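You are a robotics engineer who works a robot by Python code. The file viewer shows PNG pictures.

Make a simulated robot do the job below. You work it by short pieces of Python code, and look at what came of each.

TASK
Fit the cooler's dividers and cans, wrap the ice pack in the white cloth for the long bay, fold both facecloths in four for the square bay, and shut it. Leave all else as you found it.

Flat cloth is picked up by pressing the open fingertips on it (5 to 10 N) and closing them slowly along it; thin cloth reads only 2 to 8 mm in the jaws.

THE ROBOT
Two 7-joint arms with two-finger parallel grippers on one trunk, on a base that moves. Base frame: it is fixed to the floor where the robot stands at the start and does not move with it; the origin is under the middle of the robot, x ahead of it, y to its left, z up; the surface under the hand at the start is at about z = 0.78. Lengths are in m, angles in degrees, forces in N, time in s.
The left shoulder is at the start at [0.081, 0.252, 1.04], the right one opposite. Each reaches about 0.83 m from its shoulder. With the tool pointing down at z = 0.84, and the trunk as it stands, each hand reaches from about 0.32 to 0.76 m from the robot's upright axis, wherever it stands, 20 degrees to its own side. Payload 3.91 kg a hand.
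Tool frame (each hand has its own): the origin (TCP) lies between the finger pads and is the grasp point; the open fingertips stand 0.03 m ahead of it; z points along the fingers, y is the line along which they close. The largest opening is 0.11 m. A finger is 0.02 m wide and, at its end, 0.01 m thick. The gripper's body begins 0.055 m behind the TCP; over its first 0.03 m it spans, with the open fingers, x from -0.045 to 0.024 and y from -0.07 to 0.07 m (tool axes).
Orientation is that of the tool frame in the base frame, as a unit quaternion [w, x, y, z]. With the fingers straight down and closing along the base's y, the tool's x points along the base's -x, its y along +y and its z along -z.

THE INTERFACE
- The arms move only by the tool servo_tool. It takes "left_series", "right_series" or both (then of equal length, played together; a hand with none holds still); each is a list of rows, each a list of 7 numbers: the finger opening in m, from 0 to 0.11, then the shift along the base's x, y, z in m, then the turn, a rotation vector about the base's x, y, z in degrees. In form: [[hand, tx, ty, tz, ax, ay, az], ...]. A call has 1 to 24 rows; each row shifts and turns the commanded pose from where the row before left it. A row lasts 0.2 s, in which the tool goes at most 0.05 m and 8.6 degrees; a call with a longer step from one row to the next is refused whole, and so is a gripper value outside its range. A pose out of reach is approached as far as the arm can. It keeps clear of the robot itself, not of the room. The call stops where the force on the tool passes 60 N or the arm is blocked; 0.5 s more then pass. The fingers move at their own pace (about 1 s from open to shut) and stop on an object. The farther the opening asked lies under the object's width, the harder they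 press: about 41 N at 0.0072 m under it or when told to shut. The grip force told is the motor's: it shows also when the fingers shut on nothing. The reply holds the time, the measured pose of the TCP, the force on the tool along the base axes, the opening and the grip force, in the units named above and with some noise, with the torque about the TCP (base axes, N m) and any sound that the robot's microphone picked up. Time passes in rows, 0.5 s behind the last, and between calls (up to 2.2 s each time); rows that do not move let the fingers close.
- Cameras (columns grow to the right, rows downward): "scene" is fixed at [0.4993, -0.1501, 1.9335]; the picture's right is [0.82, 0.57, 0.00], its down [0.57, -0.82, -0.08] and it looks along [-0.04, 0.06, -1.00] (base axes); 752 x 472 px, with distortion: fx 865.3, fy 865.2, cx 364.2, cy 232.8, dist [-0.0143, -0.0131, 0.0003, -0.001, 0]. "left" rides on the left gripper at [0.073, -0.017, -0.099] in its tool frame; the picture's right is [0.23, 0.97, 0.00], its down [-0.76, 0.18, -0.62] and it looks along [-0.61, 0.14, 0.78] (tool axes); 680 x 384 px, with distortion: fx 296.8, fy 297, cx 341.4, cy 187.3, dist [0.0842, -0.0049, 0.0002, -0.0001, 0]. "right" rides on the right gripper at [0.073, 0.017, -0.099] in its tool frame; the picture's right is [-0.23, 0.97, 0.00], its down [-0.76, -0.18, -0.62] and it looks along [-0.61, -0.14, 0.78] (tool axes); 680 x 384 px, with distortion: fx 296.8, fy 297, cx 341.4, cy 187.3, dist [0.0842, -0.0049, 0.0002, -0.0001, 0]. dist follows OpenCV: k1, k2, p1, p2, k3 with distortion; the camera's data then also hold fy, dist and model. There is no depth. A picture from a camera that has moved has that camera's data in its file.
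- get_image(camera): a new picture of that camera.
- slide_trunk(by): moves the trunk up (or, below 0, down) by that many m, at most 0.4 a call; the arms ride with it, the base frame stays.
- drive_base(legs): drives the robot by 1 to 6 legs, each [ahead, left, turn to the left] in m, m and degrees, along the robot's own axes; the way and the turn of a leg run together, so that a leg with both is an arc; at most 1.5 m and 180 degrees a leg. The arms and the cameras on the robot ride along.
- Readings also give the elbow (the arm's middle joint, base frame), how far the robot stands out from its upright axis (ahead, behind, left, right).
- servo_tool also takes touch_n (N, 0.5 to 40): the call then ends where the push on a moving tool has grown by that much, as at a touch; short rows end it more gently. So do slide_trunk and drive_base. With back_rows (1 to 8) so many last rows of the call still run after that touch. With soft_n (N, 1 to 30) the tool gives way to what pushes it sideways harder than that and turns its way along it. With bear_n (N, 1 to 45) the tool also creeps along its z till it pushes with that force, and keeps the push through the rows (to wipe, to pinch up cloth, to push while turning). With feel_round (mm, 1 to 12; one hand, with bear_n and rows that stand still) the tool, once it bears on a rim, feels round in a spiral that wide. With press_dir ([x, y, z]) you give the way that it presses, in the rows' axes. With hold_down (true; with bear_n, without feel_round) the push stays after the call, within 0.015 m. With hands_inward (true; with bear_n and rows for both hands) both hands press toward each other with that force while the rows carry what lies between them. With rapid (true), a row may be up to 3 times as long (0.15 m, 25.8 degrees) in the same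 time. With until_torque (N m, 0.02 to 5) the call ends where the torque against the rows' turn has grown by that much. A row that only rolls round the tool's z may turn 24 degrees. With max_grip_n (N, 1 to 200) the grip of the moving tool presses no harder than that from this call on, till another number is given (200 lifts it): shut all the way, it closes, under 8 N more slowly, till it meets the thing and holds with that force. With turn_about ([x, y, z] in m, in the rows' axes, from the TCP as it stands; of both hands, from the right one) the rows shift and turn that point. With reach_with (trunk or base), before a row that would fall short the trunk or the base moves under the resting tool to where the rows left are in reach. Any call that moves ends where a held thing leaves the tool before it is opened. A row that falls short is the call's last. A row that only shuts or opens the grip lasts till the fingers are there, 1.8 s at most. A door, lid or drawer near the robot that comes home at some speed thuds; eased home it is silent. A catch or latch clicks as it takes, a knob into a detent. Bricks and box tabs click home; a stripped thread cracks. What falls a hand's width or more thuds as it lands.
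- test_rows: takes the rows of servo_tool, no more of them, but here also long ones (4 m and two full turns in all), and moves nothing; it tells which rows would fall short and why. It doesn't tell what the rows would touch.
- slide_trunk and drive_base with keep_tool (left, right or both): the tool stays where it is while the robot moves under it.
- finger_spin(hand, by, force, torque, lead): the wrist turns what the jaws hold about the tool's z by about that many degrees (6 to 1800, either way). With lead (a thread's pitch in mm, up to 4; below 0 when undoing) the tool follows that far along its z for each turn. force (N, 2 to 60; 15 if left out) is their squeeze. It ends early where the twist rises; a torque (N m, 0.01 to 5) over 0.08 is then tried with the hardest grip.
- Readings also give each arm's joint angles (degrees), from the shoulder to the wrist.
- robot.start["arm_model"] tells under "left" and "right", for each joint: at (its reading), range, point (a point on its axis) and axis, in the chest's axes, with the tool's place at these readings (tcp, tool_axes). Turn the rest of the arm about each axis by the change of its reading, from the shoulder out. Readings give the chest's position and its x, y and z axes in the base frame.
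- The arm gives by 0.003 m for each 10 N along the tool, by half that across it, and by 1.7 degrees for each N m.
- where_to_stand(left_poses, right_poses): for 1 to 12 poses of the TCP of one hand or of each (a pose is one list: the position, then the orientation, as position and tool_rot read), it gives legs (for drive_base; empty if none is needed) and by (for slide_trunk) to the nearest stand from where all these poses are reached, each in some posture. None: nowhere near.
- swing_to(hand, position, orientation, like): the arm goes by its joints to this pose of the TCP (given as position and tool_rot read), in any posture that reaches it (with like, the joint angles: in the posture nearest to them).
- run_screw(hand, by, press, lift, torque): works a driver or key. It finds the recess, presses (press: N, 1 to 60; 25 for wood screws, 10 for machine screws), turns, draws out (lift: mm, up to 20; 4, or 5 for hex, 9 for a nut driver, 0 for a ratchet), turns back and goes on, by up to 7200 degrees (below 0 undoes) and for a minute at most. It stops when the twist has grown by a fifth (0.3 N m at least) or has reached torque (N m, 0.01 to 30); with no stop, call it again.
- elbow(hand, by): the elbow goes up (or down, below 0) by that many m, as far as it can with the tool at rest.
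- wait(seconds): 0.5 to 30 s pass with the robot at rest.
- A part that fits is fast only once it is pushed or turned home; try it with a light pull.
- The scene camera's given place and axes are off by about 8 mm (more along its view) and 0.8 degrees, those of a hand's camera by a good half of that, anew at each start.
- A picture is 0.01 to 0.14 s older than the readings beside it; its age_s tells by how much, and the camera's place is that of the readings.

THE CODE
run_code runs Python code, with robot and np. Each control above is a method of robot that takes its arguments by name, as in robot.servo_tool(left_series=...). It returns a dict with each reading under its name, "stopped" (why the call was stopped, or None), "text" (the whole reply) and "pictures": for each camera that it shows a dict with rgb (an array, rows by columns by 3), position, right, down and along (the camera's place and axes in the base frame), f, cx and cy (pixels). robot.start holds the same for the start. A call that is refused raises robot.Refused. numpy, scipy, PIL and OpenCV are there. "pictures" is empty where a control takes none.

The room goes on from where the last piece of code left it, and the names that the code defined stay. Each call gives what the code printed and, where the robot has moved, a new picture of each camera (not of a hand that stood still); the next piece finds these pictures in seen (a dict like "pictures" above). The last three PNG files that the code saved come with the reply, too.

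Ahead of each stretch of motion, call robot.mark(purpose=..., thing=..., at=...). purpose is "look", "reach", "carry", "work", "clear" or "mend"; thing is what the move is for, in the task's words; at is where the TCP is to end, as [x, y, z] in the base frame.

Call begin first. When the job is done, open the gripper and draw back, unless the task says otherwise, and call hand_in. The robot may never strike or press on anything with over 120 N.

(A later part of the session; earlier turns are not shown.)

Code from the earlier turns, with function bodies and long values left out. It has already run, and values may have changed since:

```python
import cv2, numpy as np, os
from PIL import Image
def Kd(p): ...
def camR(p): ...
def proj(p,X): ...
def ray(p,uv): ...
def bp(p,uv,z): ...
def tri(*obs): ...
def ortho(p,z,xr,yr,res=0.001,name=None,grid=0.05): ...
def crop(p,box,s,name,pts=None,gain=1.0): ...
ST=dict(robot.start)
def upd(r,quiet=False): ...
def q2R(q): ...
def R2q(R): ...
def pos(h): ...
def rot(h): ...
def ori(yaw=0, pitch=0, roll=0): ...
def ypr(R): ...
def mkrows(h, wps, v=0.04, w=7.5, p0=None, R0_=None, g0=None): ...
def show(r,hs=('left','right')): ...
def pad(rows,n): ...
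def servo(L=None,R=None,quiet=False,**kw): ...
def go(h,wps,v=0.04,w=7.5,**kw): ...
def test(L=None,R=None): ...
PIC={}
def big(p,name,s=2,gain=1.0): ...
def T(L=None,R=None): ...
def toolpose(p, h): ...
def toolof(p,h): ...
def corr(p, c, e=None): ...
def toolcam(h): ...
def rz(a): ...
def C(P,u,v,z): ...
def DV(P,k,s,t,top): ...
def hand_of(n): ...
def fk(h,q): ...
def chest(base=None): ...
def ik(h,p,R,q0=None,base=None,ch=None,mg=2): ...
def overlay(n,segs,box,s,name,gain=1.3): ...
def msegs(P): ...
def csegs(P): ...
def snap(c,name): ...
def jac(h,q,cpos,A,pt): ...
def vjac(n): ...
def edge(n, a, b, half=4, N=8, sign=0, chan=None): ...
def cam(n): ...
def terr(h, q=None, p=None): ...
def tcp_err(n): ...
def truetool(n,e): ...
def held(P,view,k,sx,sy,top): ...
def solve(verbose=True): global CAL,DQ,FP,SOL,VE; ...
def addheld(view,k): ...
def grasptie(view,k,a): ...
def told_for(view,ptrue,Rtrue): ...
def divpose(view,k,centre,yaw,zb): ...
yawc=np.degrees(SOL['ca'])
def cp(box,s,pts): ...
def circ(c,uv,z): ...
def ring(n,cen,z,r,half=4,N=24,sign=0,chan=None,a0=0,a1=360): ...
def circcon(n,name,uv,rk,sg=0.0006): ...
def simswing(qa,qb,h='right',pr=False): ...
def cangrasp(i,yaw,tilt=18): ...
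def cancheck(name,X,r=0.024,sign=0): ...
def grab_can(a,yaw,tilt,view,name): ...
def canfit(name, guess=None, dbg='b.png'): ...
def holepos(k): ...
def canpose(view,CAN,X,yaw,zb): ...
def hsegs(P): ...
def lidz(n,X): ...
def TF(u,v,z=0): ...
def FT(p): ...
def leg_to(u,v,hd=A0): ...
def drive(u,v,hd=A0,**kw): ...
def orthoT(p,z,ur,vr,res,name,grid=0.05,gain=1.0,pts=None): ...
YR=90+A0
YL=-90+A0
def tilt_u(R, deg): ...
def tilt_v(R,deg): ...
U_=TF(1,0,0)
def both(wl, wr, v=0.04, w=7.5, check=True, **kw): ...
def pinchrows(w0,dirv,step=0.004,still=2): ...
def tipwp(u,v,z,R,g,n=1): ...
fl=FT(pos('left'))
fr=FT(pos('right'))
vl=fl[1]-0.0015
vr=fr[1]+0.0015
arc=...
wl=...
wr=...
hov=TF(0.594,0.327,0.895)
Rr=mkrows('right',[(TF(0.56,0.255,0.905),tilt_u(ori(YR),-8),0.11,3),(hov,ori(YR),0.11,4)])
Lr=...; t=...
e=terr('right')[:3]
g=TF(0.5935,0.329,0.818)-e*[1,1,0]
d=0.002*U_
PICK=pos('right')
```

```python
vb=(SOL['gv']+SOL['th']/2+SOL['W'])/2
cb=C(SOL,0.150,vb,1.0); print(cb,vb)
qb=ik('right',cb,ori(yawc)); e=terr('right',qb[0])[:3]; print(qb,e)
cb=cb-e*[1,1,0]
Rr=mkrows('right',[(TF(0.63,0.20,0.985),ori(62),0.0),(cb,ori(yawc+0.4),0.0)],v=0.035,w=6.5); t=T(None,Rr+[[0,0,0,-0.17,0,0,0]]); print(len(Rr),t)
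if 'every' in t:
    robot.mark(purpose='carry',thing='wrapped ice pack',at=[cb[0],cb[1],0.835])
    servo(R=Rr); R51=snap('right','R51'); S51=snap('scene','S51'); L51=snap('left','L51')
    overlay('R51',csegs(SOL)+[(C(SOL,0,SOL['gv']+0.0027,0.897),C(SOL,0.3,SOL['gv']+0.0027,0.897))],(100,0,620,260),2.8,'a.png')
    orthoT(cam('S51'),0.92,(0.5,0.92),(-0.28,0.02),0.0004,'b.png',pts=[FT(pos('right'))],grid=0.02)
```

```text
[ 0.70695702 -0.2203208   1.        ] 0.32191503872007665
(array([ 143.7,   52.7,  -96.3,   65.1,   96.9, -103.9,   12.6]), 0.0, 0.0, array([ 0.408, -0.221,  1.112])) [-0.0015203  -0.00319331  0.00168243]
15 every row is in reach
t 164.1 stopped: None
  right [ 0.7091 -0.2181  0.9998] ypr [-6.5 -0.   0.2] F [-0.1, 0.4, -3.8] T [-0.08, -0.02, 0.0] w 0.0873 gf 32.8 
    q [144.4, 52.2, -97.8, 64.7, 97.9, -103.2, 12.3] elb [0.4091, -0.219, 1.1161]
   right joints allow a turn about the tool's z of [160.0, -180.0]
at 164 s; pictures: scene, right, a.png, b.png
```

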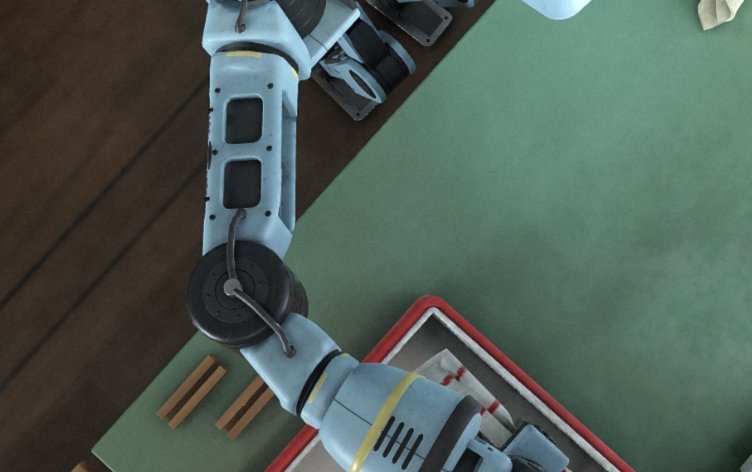

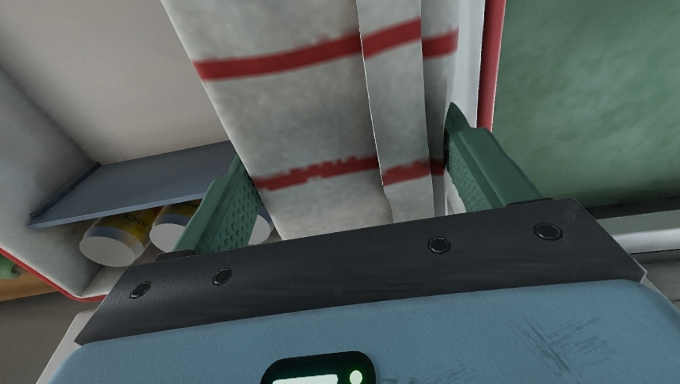

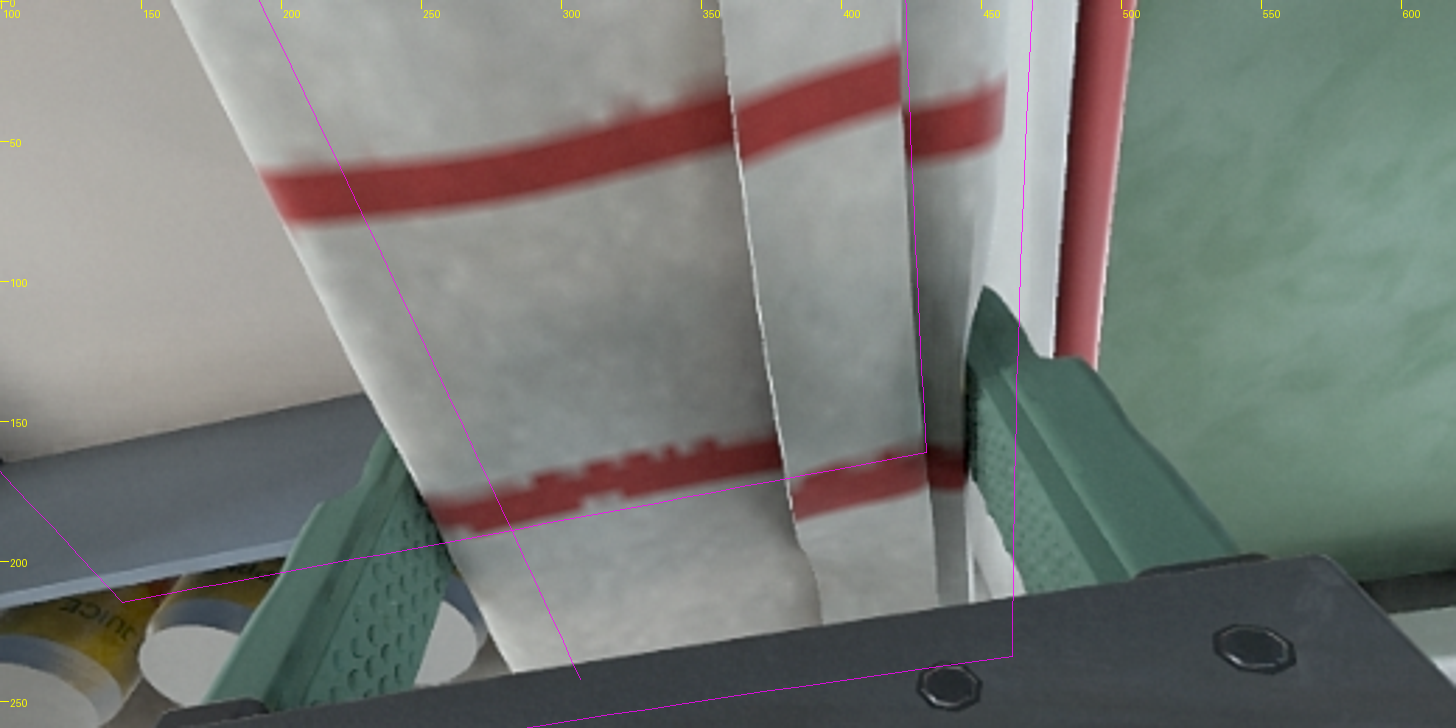

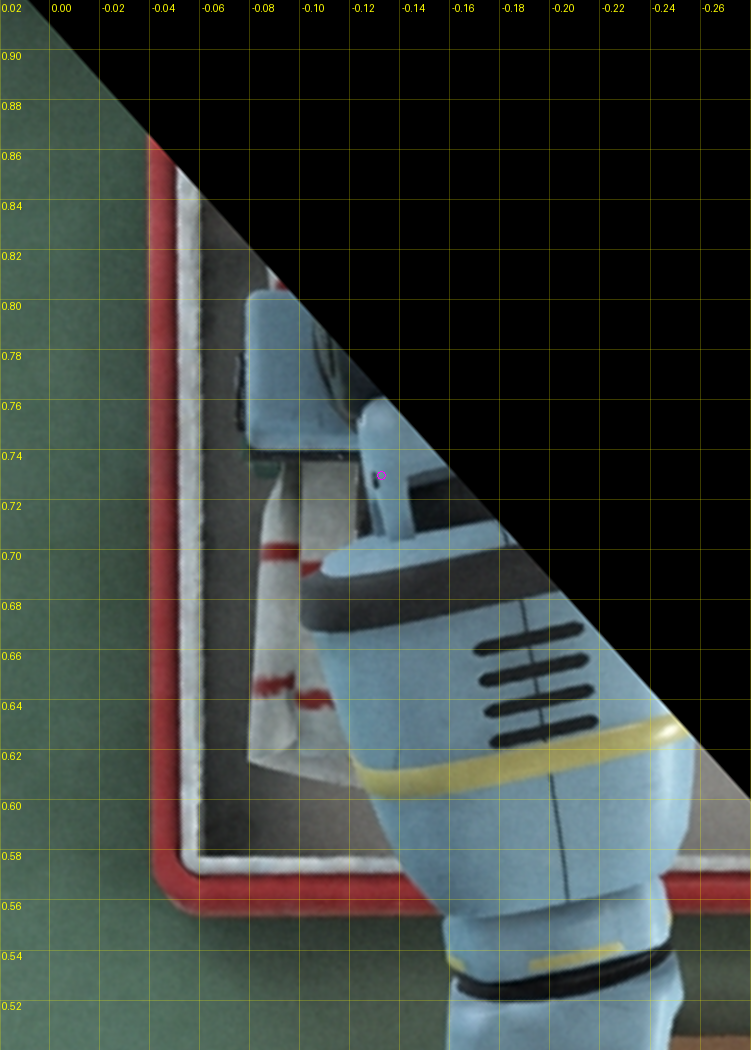

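```python
p=pos('right')
go('right',[((p[0]-0.001,p[1],0.905),None,0.0,4)],quiet=True)
r=servo(R=[[0,0,0,-0.013,0,0,0]]*6,touch_n=4)
Pl=pos('right')
if Pl[2]<0.84:
    robot.mark(purpose='clear',thing='wrapped ice pack',at=[Pl[0]-0.04,Pl[1],1.03])
    Rr=mkrows('right',[(Pl-[0,0,0.0015],None,0.104,3),(Pl+[0,0,0.03],None,0.104,2),(Pl+[0,0,0.125],None,0.104,3),(Pl+[-0.05,0.0,0.19],ori(yawc,0),0.11,2)])
    servo(R=Rr); R52=snap('right','R52'); S52=snap('scene','S52'); big(R52,'a.png')
```

```text
t 169.5 stopped: stopped in row 6 (right hand): the force on the tool changed by as much as was asked; the commanded pose now lies on the row's line, as far along as the tool got
  right [ 0.7087 -0.2173  0.8365] ypr [-6.4 -0.1  0.2] F [0.2, 0.2, -2.4] T [-0.1, -0.01, 0.0] w 0.0873 gf 33.1 
    q [127.8, 56.6, -99.4, 72.3, 94.2, -85.2, 14.9] elb [0.401, -0.2338, 1.0502]
   right joints allow a turn about the tool's z of [150.0, -180.0]
   stopped in row 6 (right hand) the force on the tool changed by as much as was asked; the commanded pose now lies on the row's line, as far along as the tool got
t 177.0 stopped: None
  right [ 0.6576 -0.218   1.0268] ypr [-6.9  0.2  0.1] F [0.0, 0.4, 0.2] T [-0.07, -0.01, 0.0] w 0.1101 gf 0.1 
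    q [146.5, 60.5, -93.0, 77.3, 97.5, -108.8, 17.9] elb [0.368, -0.2441, 1.113]
   right joints allow a turn about the tool's z of [150.0, -190.0]
at 177 s; pictures: scene, right, a.png
```

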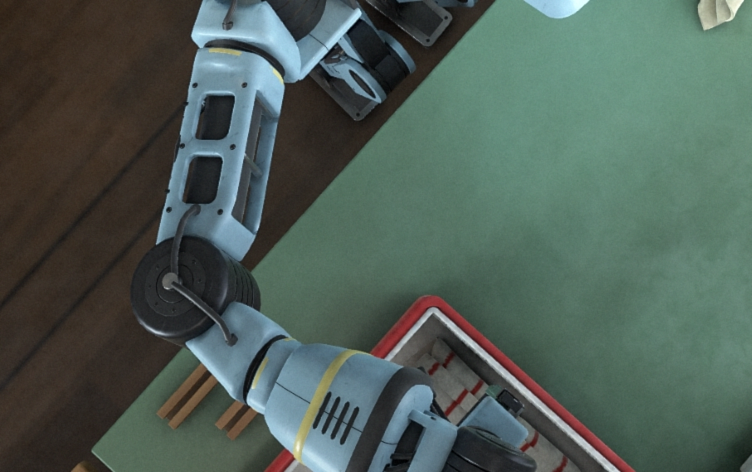

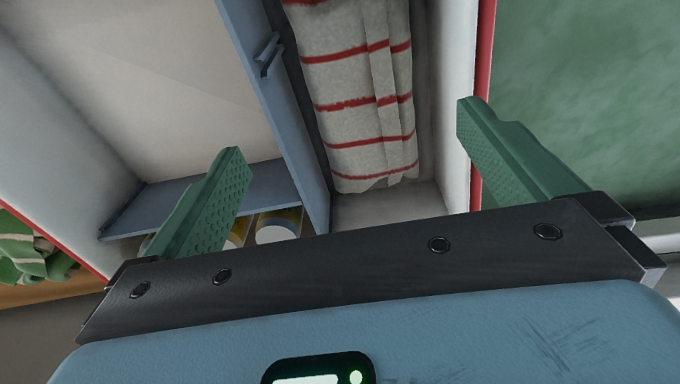

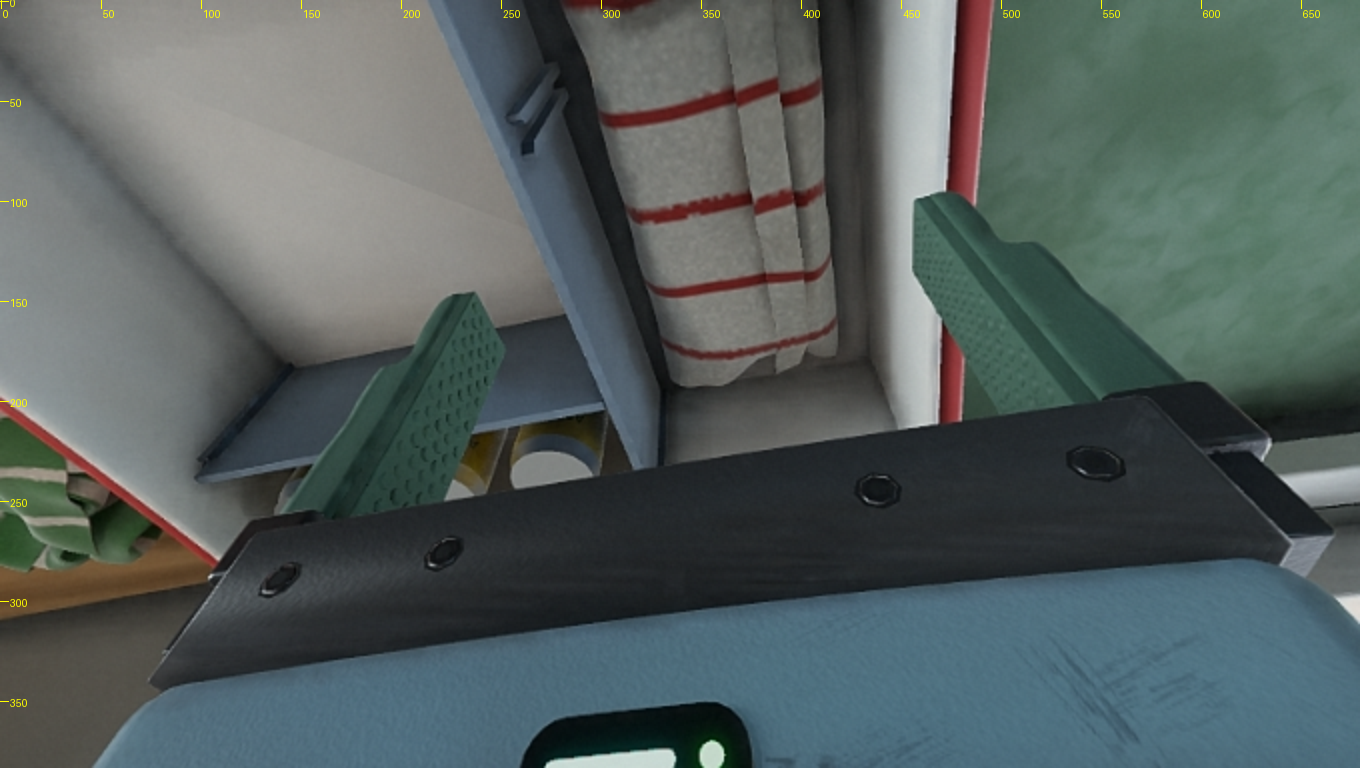

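```python
import inspect
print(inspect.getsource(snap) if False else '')
snap('scene','S60'); snap('left','L60'); snap('right','R60')
from PIL import Image
for n in ['S60','L60','R60']:
    im=Image.fromarray(PIC[n]['rgb']); im=im.resize((im.width*2,im.height*2),Image.LANCZOS); im.save(f'/tmp/{n}.png')
print([k for k in PIC.keys()])
print(robot.start.keys())
print(robot.start.get('text'))
```

```text
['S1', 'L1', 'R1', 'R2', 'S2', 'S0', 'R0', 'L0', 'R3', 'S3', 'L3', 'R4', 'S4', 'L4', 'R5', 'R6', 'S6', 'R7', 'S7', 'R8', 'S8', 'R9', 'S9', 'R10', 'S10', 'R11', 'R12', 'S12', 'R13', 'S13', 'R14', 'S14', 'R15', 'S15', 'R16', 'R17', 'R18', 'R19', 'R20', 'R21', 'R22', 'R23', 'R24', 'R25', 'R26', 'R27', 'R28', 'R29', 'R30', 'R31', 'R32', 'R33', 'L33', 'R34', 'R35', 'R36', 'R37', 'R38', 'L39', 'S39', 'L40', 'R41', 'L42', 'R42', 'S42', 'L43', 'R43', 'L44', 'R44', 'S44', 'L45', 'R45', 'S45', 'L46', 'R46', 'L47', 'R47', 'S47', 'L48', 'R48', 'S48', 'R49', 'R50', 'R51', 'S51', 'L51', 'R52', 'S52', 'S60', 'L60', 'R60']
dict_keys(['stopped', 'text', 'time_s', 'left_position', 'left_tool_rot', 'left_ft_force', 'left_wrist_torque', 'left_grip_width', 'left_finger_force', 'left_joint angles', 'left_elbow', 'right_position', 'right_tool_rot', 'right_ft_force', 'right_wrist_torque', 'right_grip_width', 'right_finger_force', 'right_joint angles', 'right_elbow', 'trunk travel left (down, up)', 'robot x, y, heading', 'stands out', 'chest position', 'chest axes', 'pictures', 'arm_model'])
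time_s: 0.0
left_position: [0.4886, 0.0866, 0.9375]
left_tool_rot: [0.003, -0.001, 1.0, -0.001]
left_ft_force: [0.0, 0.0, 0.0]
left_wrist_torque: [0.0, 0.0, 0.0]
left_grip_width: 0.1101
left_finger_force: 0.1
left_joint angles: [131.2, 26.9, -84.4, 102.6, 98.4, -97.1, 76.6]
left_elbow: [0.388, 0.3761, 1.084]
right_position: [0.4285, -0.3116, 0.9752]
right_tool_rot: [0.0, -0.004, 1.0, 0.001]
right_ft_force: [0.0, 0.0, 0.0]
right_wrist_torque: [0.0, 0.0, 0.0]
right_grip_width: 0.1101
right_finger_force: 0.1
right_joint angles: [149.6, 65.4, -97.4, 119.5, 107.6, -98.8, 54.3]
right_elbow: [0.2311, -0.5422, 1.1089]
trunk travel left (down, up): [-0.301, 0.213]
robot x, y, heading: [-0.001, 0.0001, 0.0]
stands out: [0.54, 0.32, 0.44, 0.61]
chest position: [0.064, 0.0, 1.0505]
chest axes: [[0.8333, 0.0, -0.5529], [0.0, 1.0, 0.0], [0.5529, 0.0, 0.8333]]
at 177 s; pictures: S60.png, L60.png, R60.png
```

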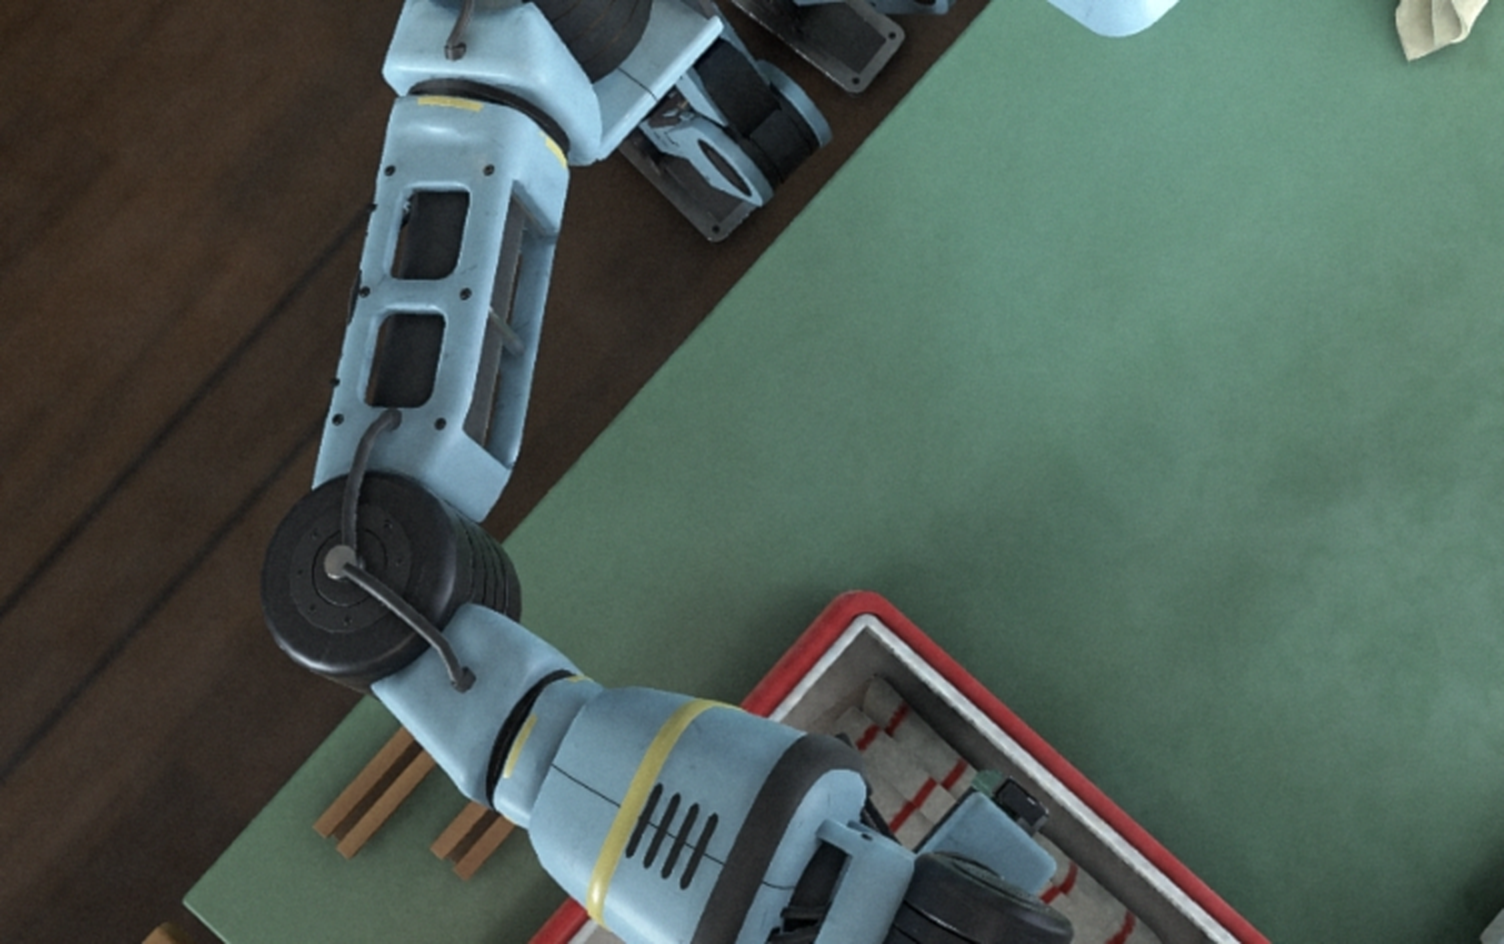

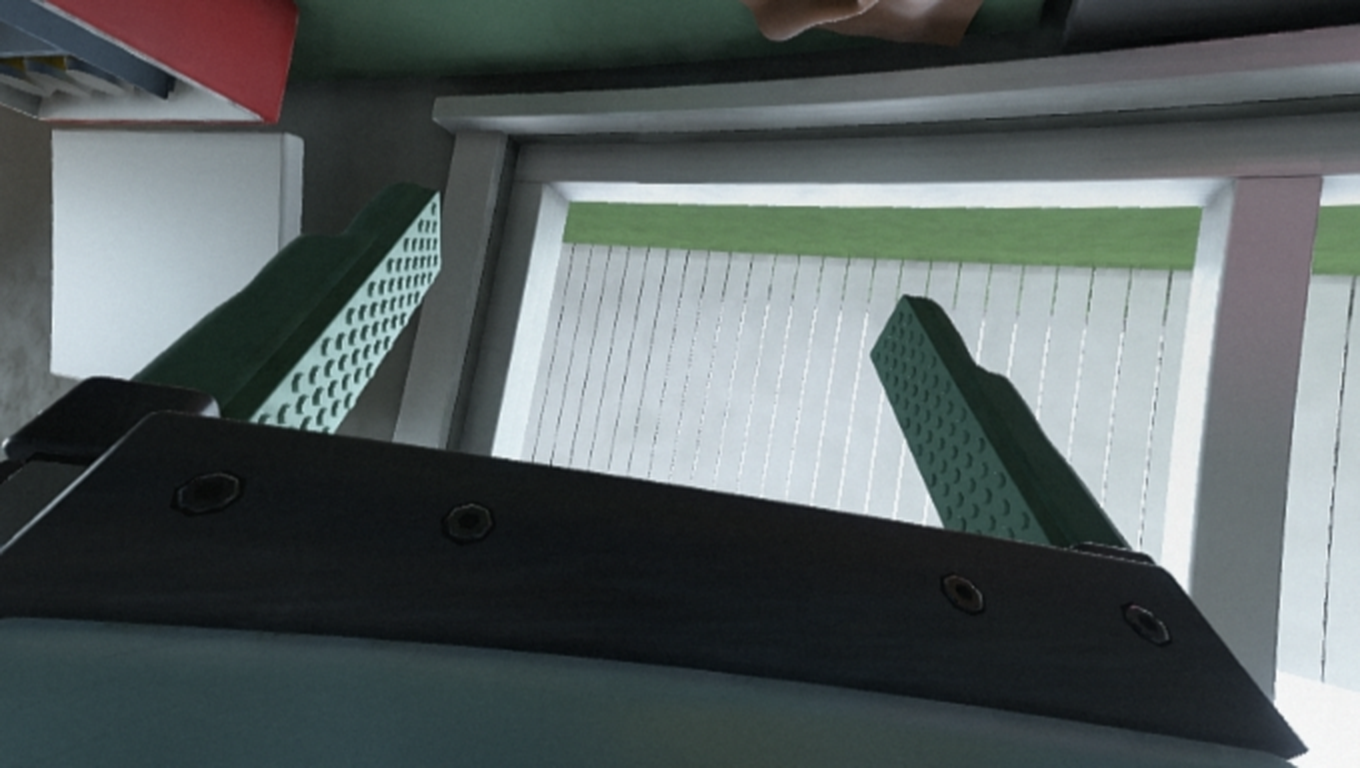

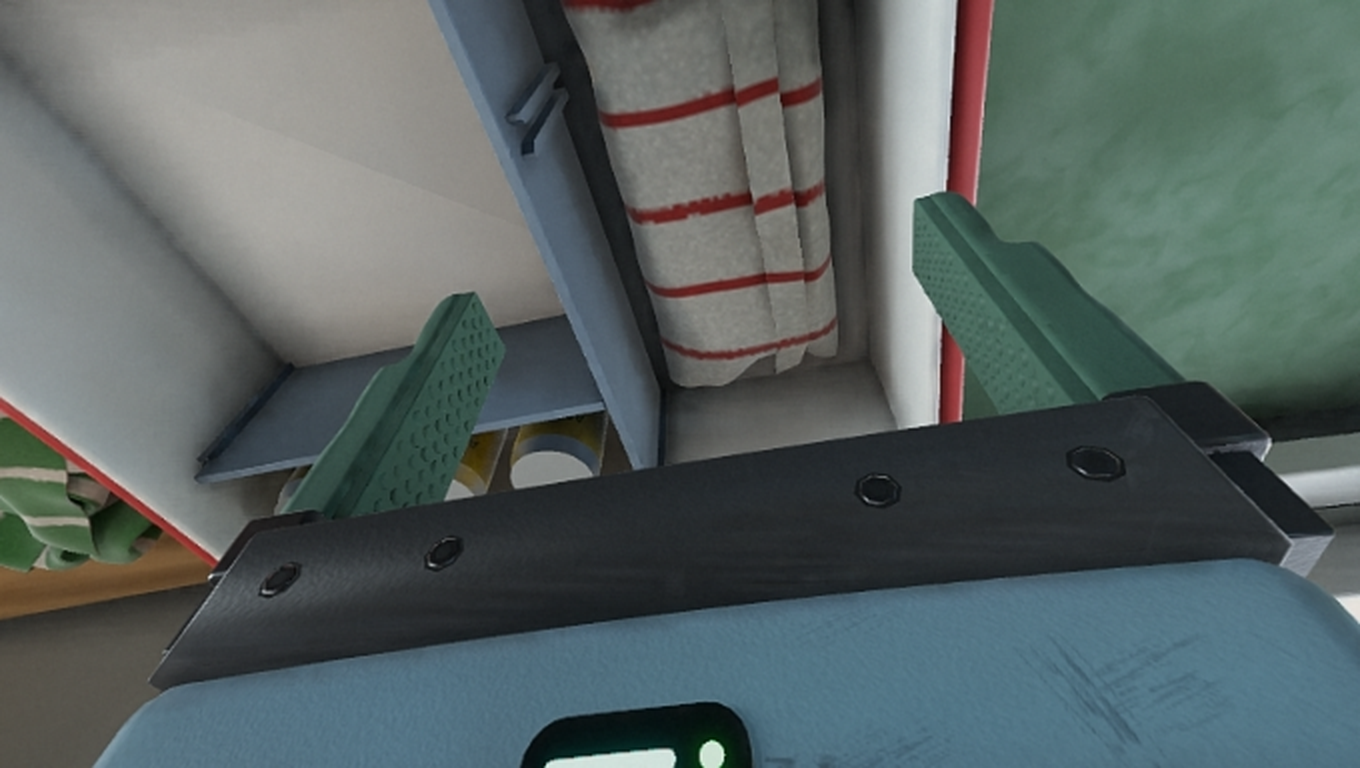

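```python
def sheet(names,file,s=1.0,cols=2):
    ims=[Image.fromarray(PIC[n]['rgb']) for n in names]
    w=max(i.width for i in ims); h=max(i.height for i in ims)
    rows=(len(ims)+cols-1)//cols
    S=Image.new('RGB',(int(w*s)*cols,int(h*s)*rows))
    from PIL import ImageDraw
    for k,(i,n) in enumerate(zip(ims,names)):
        j=i.resize((int(i.width*s),int(i.height*s)),Image.LANCZOS); d=ImageDraw.Draw(j); d.text((5,5),n,fill=(255,255,0))
        S.paste(j,((k%cols)*int(w*s),(k//cols)*int(h*s)))
    S.save(file)
sheet(['R49','R50','R51','R52','R48','R41'],'/tmp/a.png',1.2)
sheet(['L39','L40','L48','L51','L33','L3'],'/tmp/b.png',1.2)
sheet(['S1','S3','L1','R1','R3','L4'],'/tmp/c.png',1.1)
```

```text
at 177 s; pictures: a.png, b.png, c.png
```

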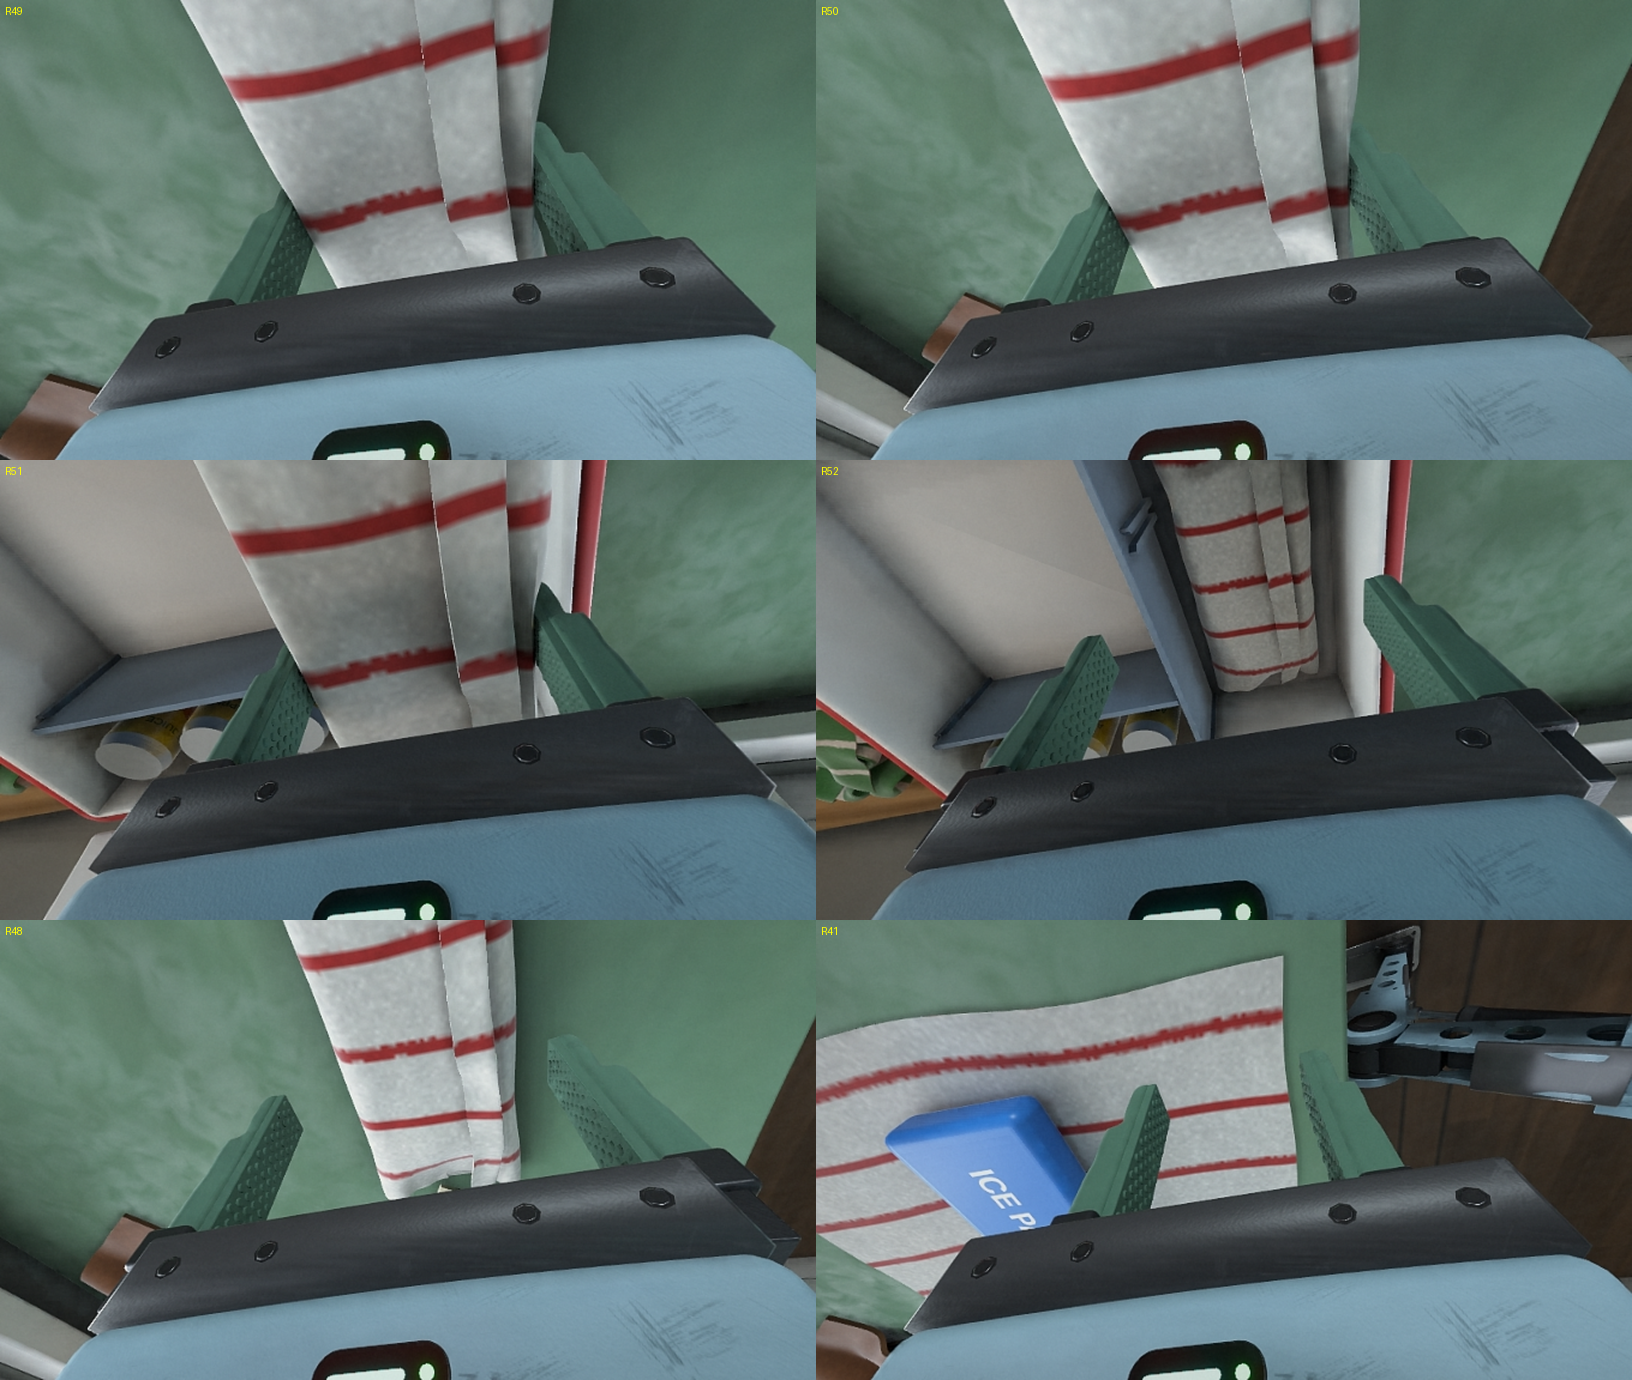

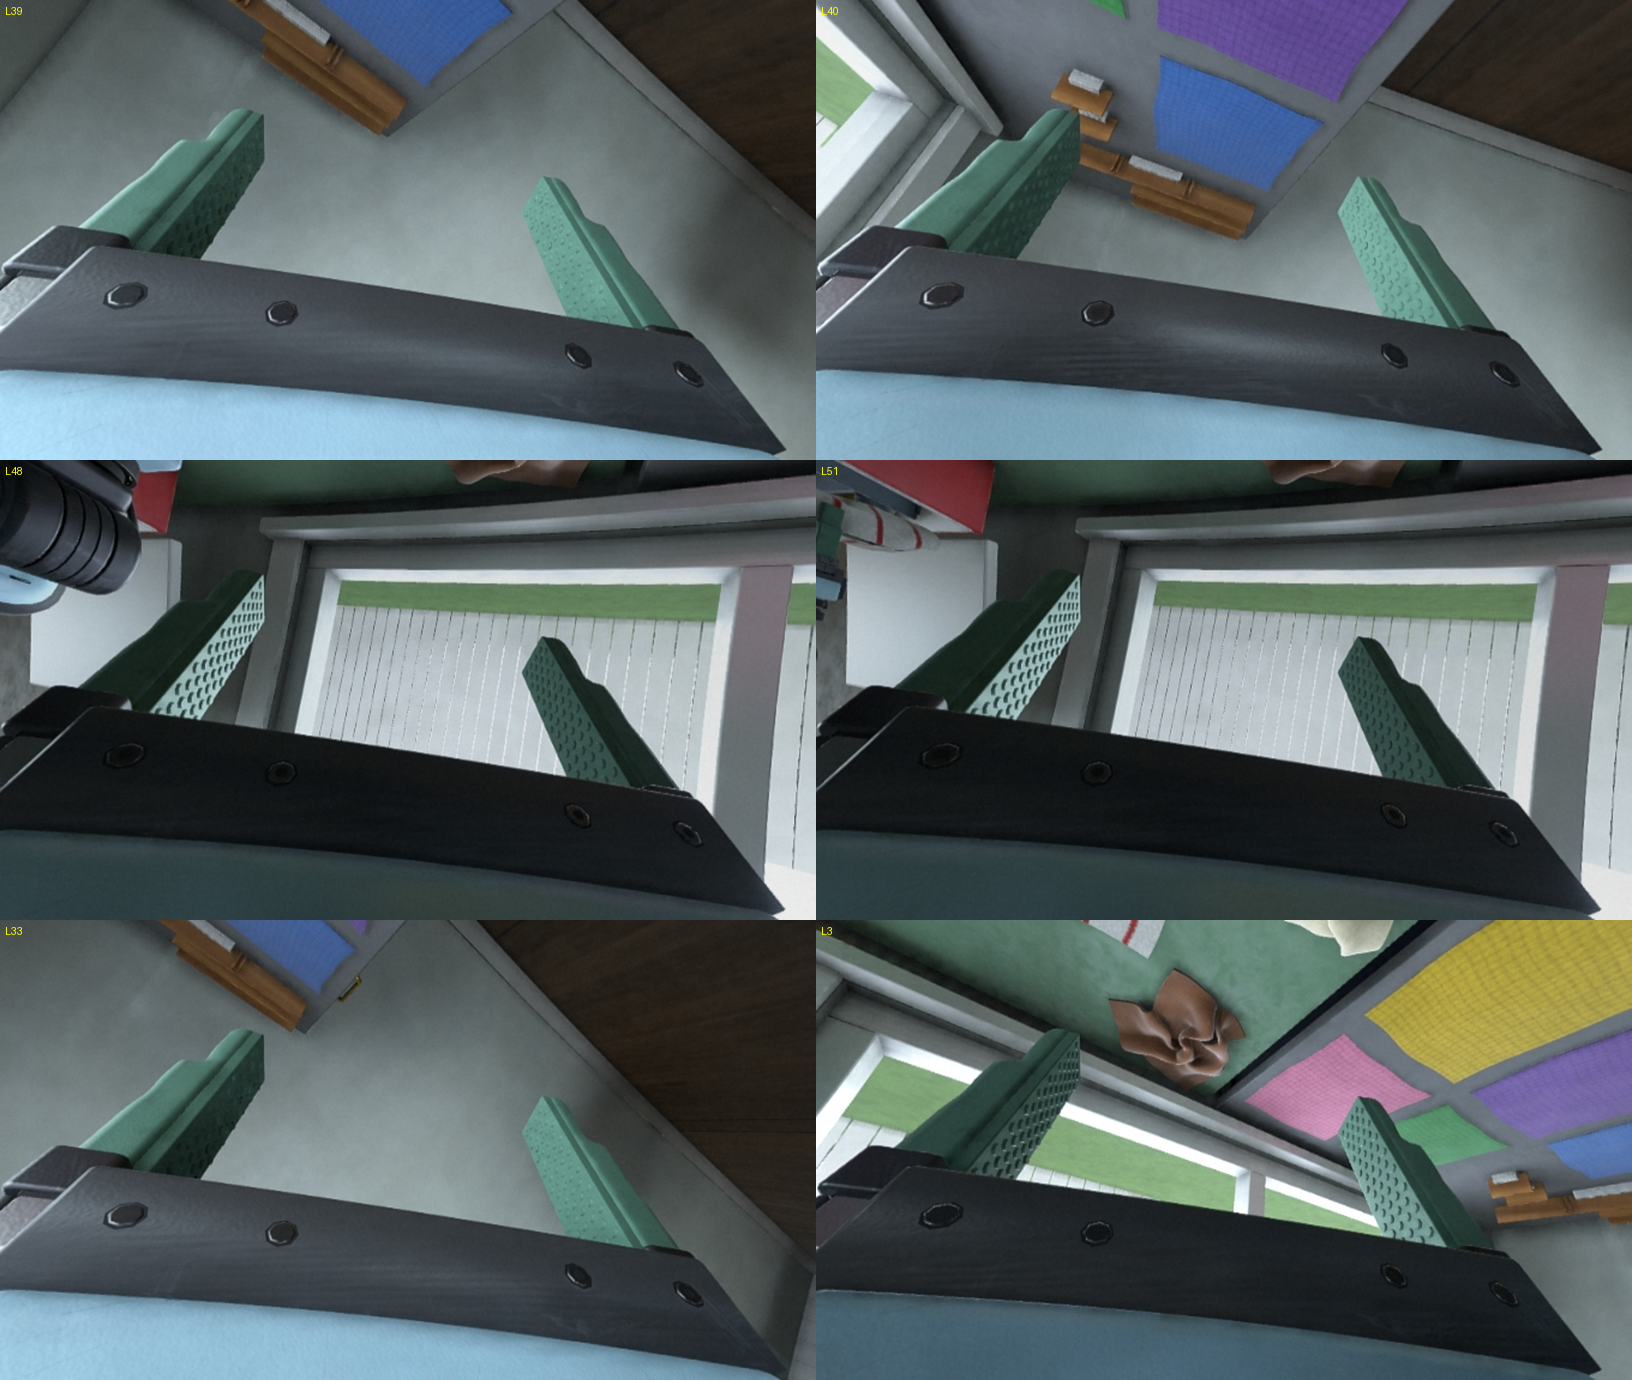

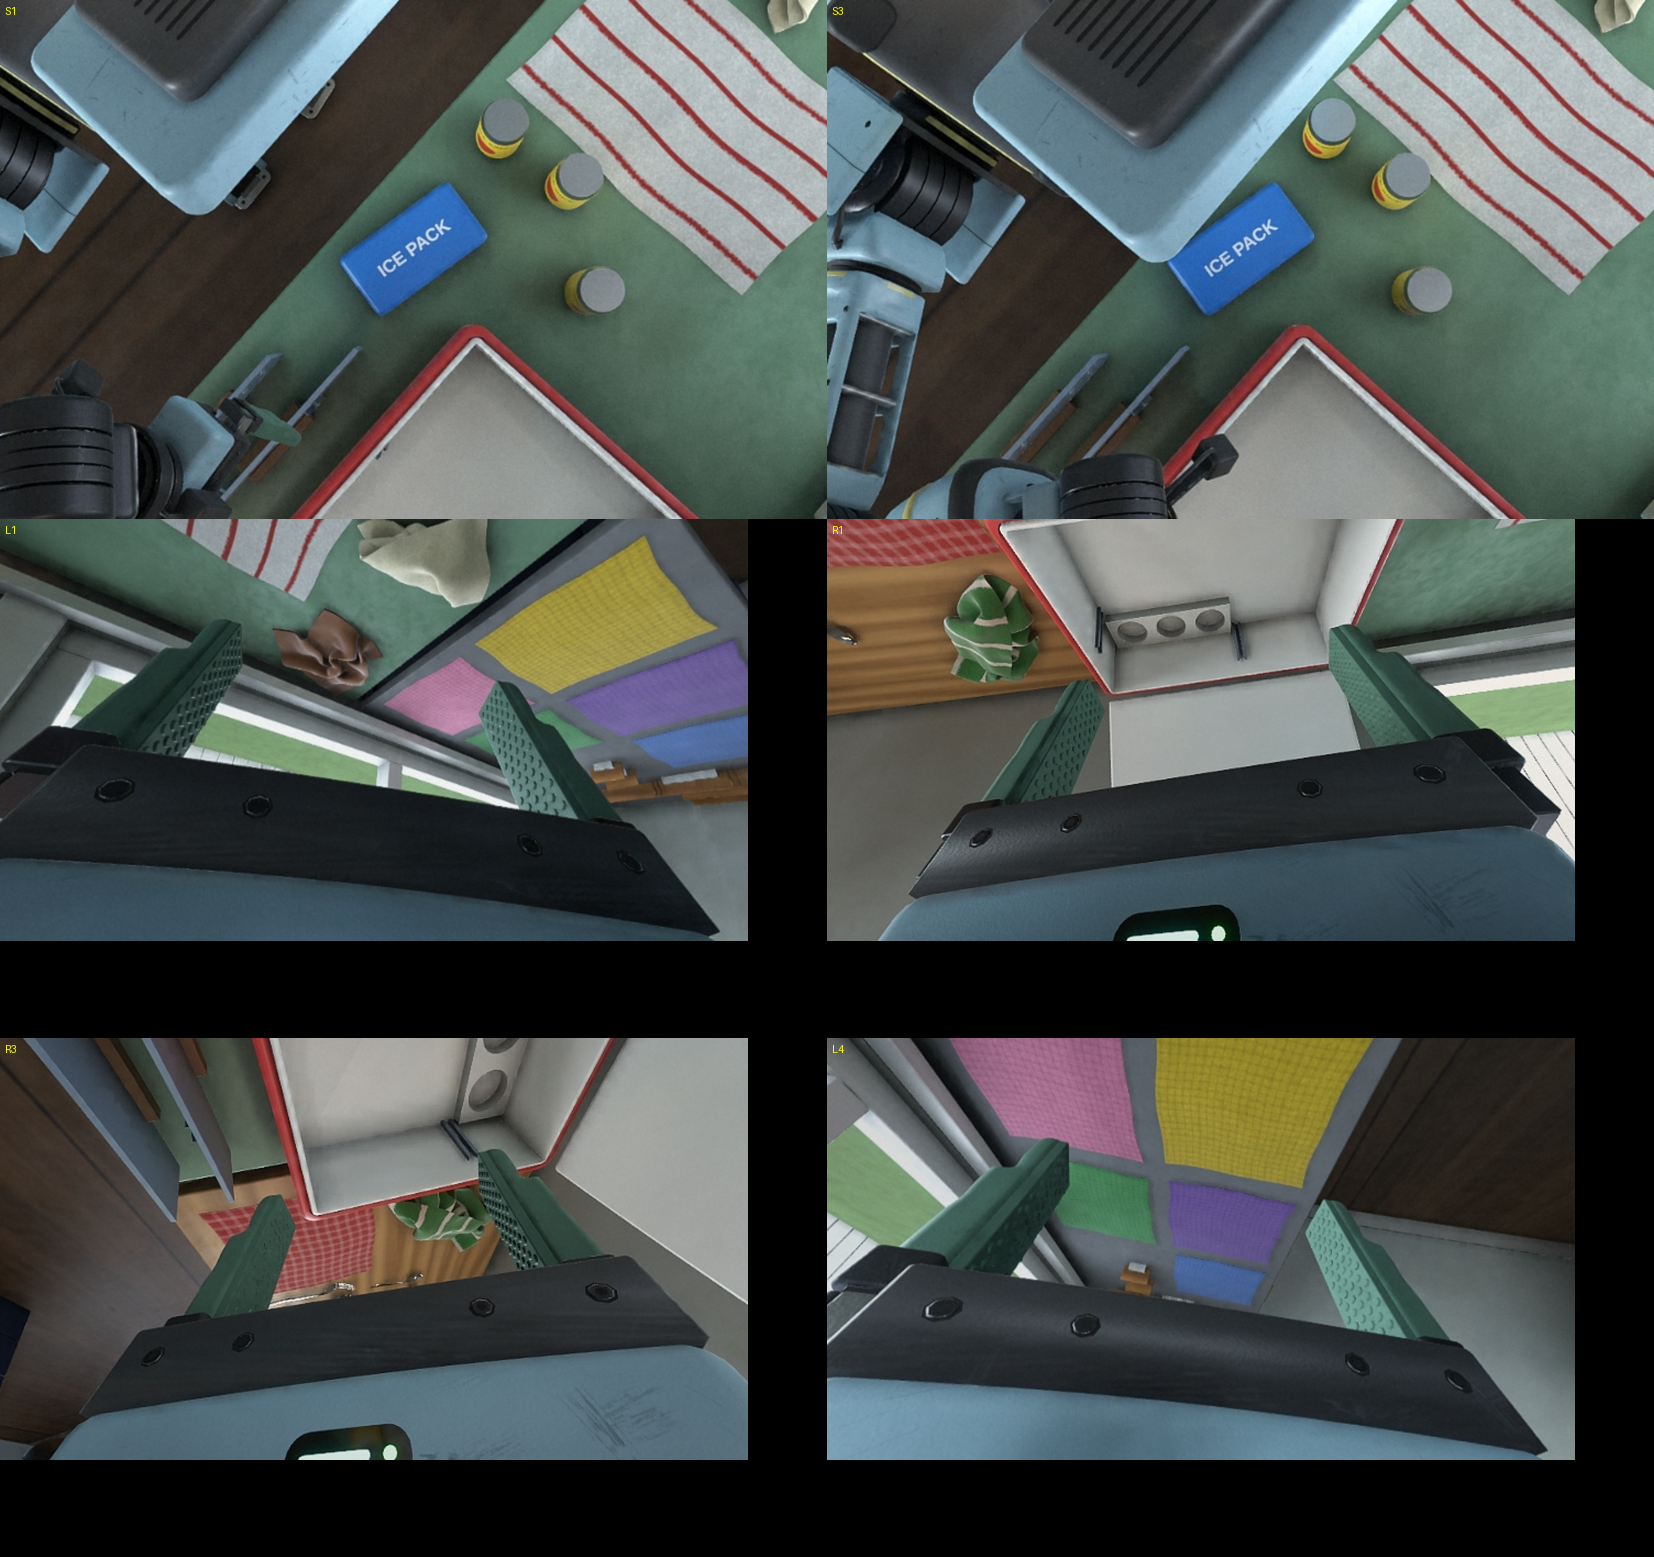

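```python
def vis(P):
    out=[]
    for n in PIC:
        try:
            c=cam(n); 
            p=PIC[n]
            d=np.array(P)-np.array(p['position'])
            if d@np.array(p['along'])<0.05: continue
            uv=np.array(proj(c,np.array(P))).ravel()
            H,W=p['rgb'].shape[:2]
            if 0<uv[0]<W and 0<uv[1]<(H if n[0]=='S' else 215): out.append((n,int(uv[0]),int(uv[1]),round(float(np.linalg.norm(d)),2)))
        except Exception as e: print(n,e); break
    return out
print('cutlery',vis([0.45,-1.0,0.78]))
print('tray',vis([0.45,-1.6,0.8]))
print('white',vis([0.4,-2.3,0.8]))
print('beige',vis(TF(0.58,0.58,0.81)))
print('brown',vis(TF(0.89,0.585,0.81)))
```

```text
cutlery [('R33', 147, 28, 0.69)]
tray [('R33', 227, 158, 1.19)]
white [('R33', 244, 201, 1.86)]
beige [('L1', 393, 43, 0.55), ('R25', 607, 201, 0.55)]
brown [('L1', 306, 134, 0.75), ('L3', 310, 108, 0.67)]
at 177 s; pictures: none, as the robot has not moved
```

```python
def zoom(n,box,s,file,gain=1.0):
    im=Image.fromarray(np.clip(PIC[n]['rgb'].astype(float)*gain,0,255).astype('uint8')).crop(box)
    im.resize((int(im.width*s),int(im.height*s)),Image.LANCZOS).save(file)
zoom('R33',(0,0,680,260),2.6,'/tmp/a.png',1.2)
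zoom('L1',(220,0,520,180),5,'/tmp/b.png',1.1)
zoom('L3',(200,0,520,170),5,'/tmp/c.png',1.1)
```

```text
at 177 s; pictures: a.png, b.png, c.png
```

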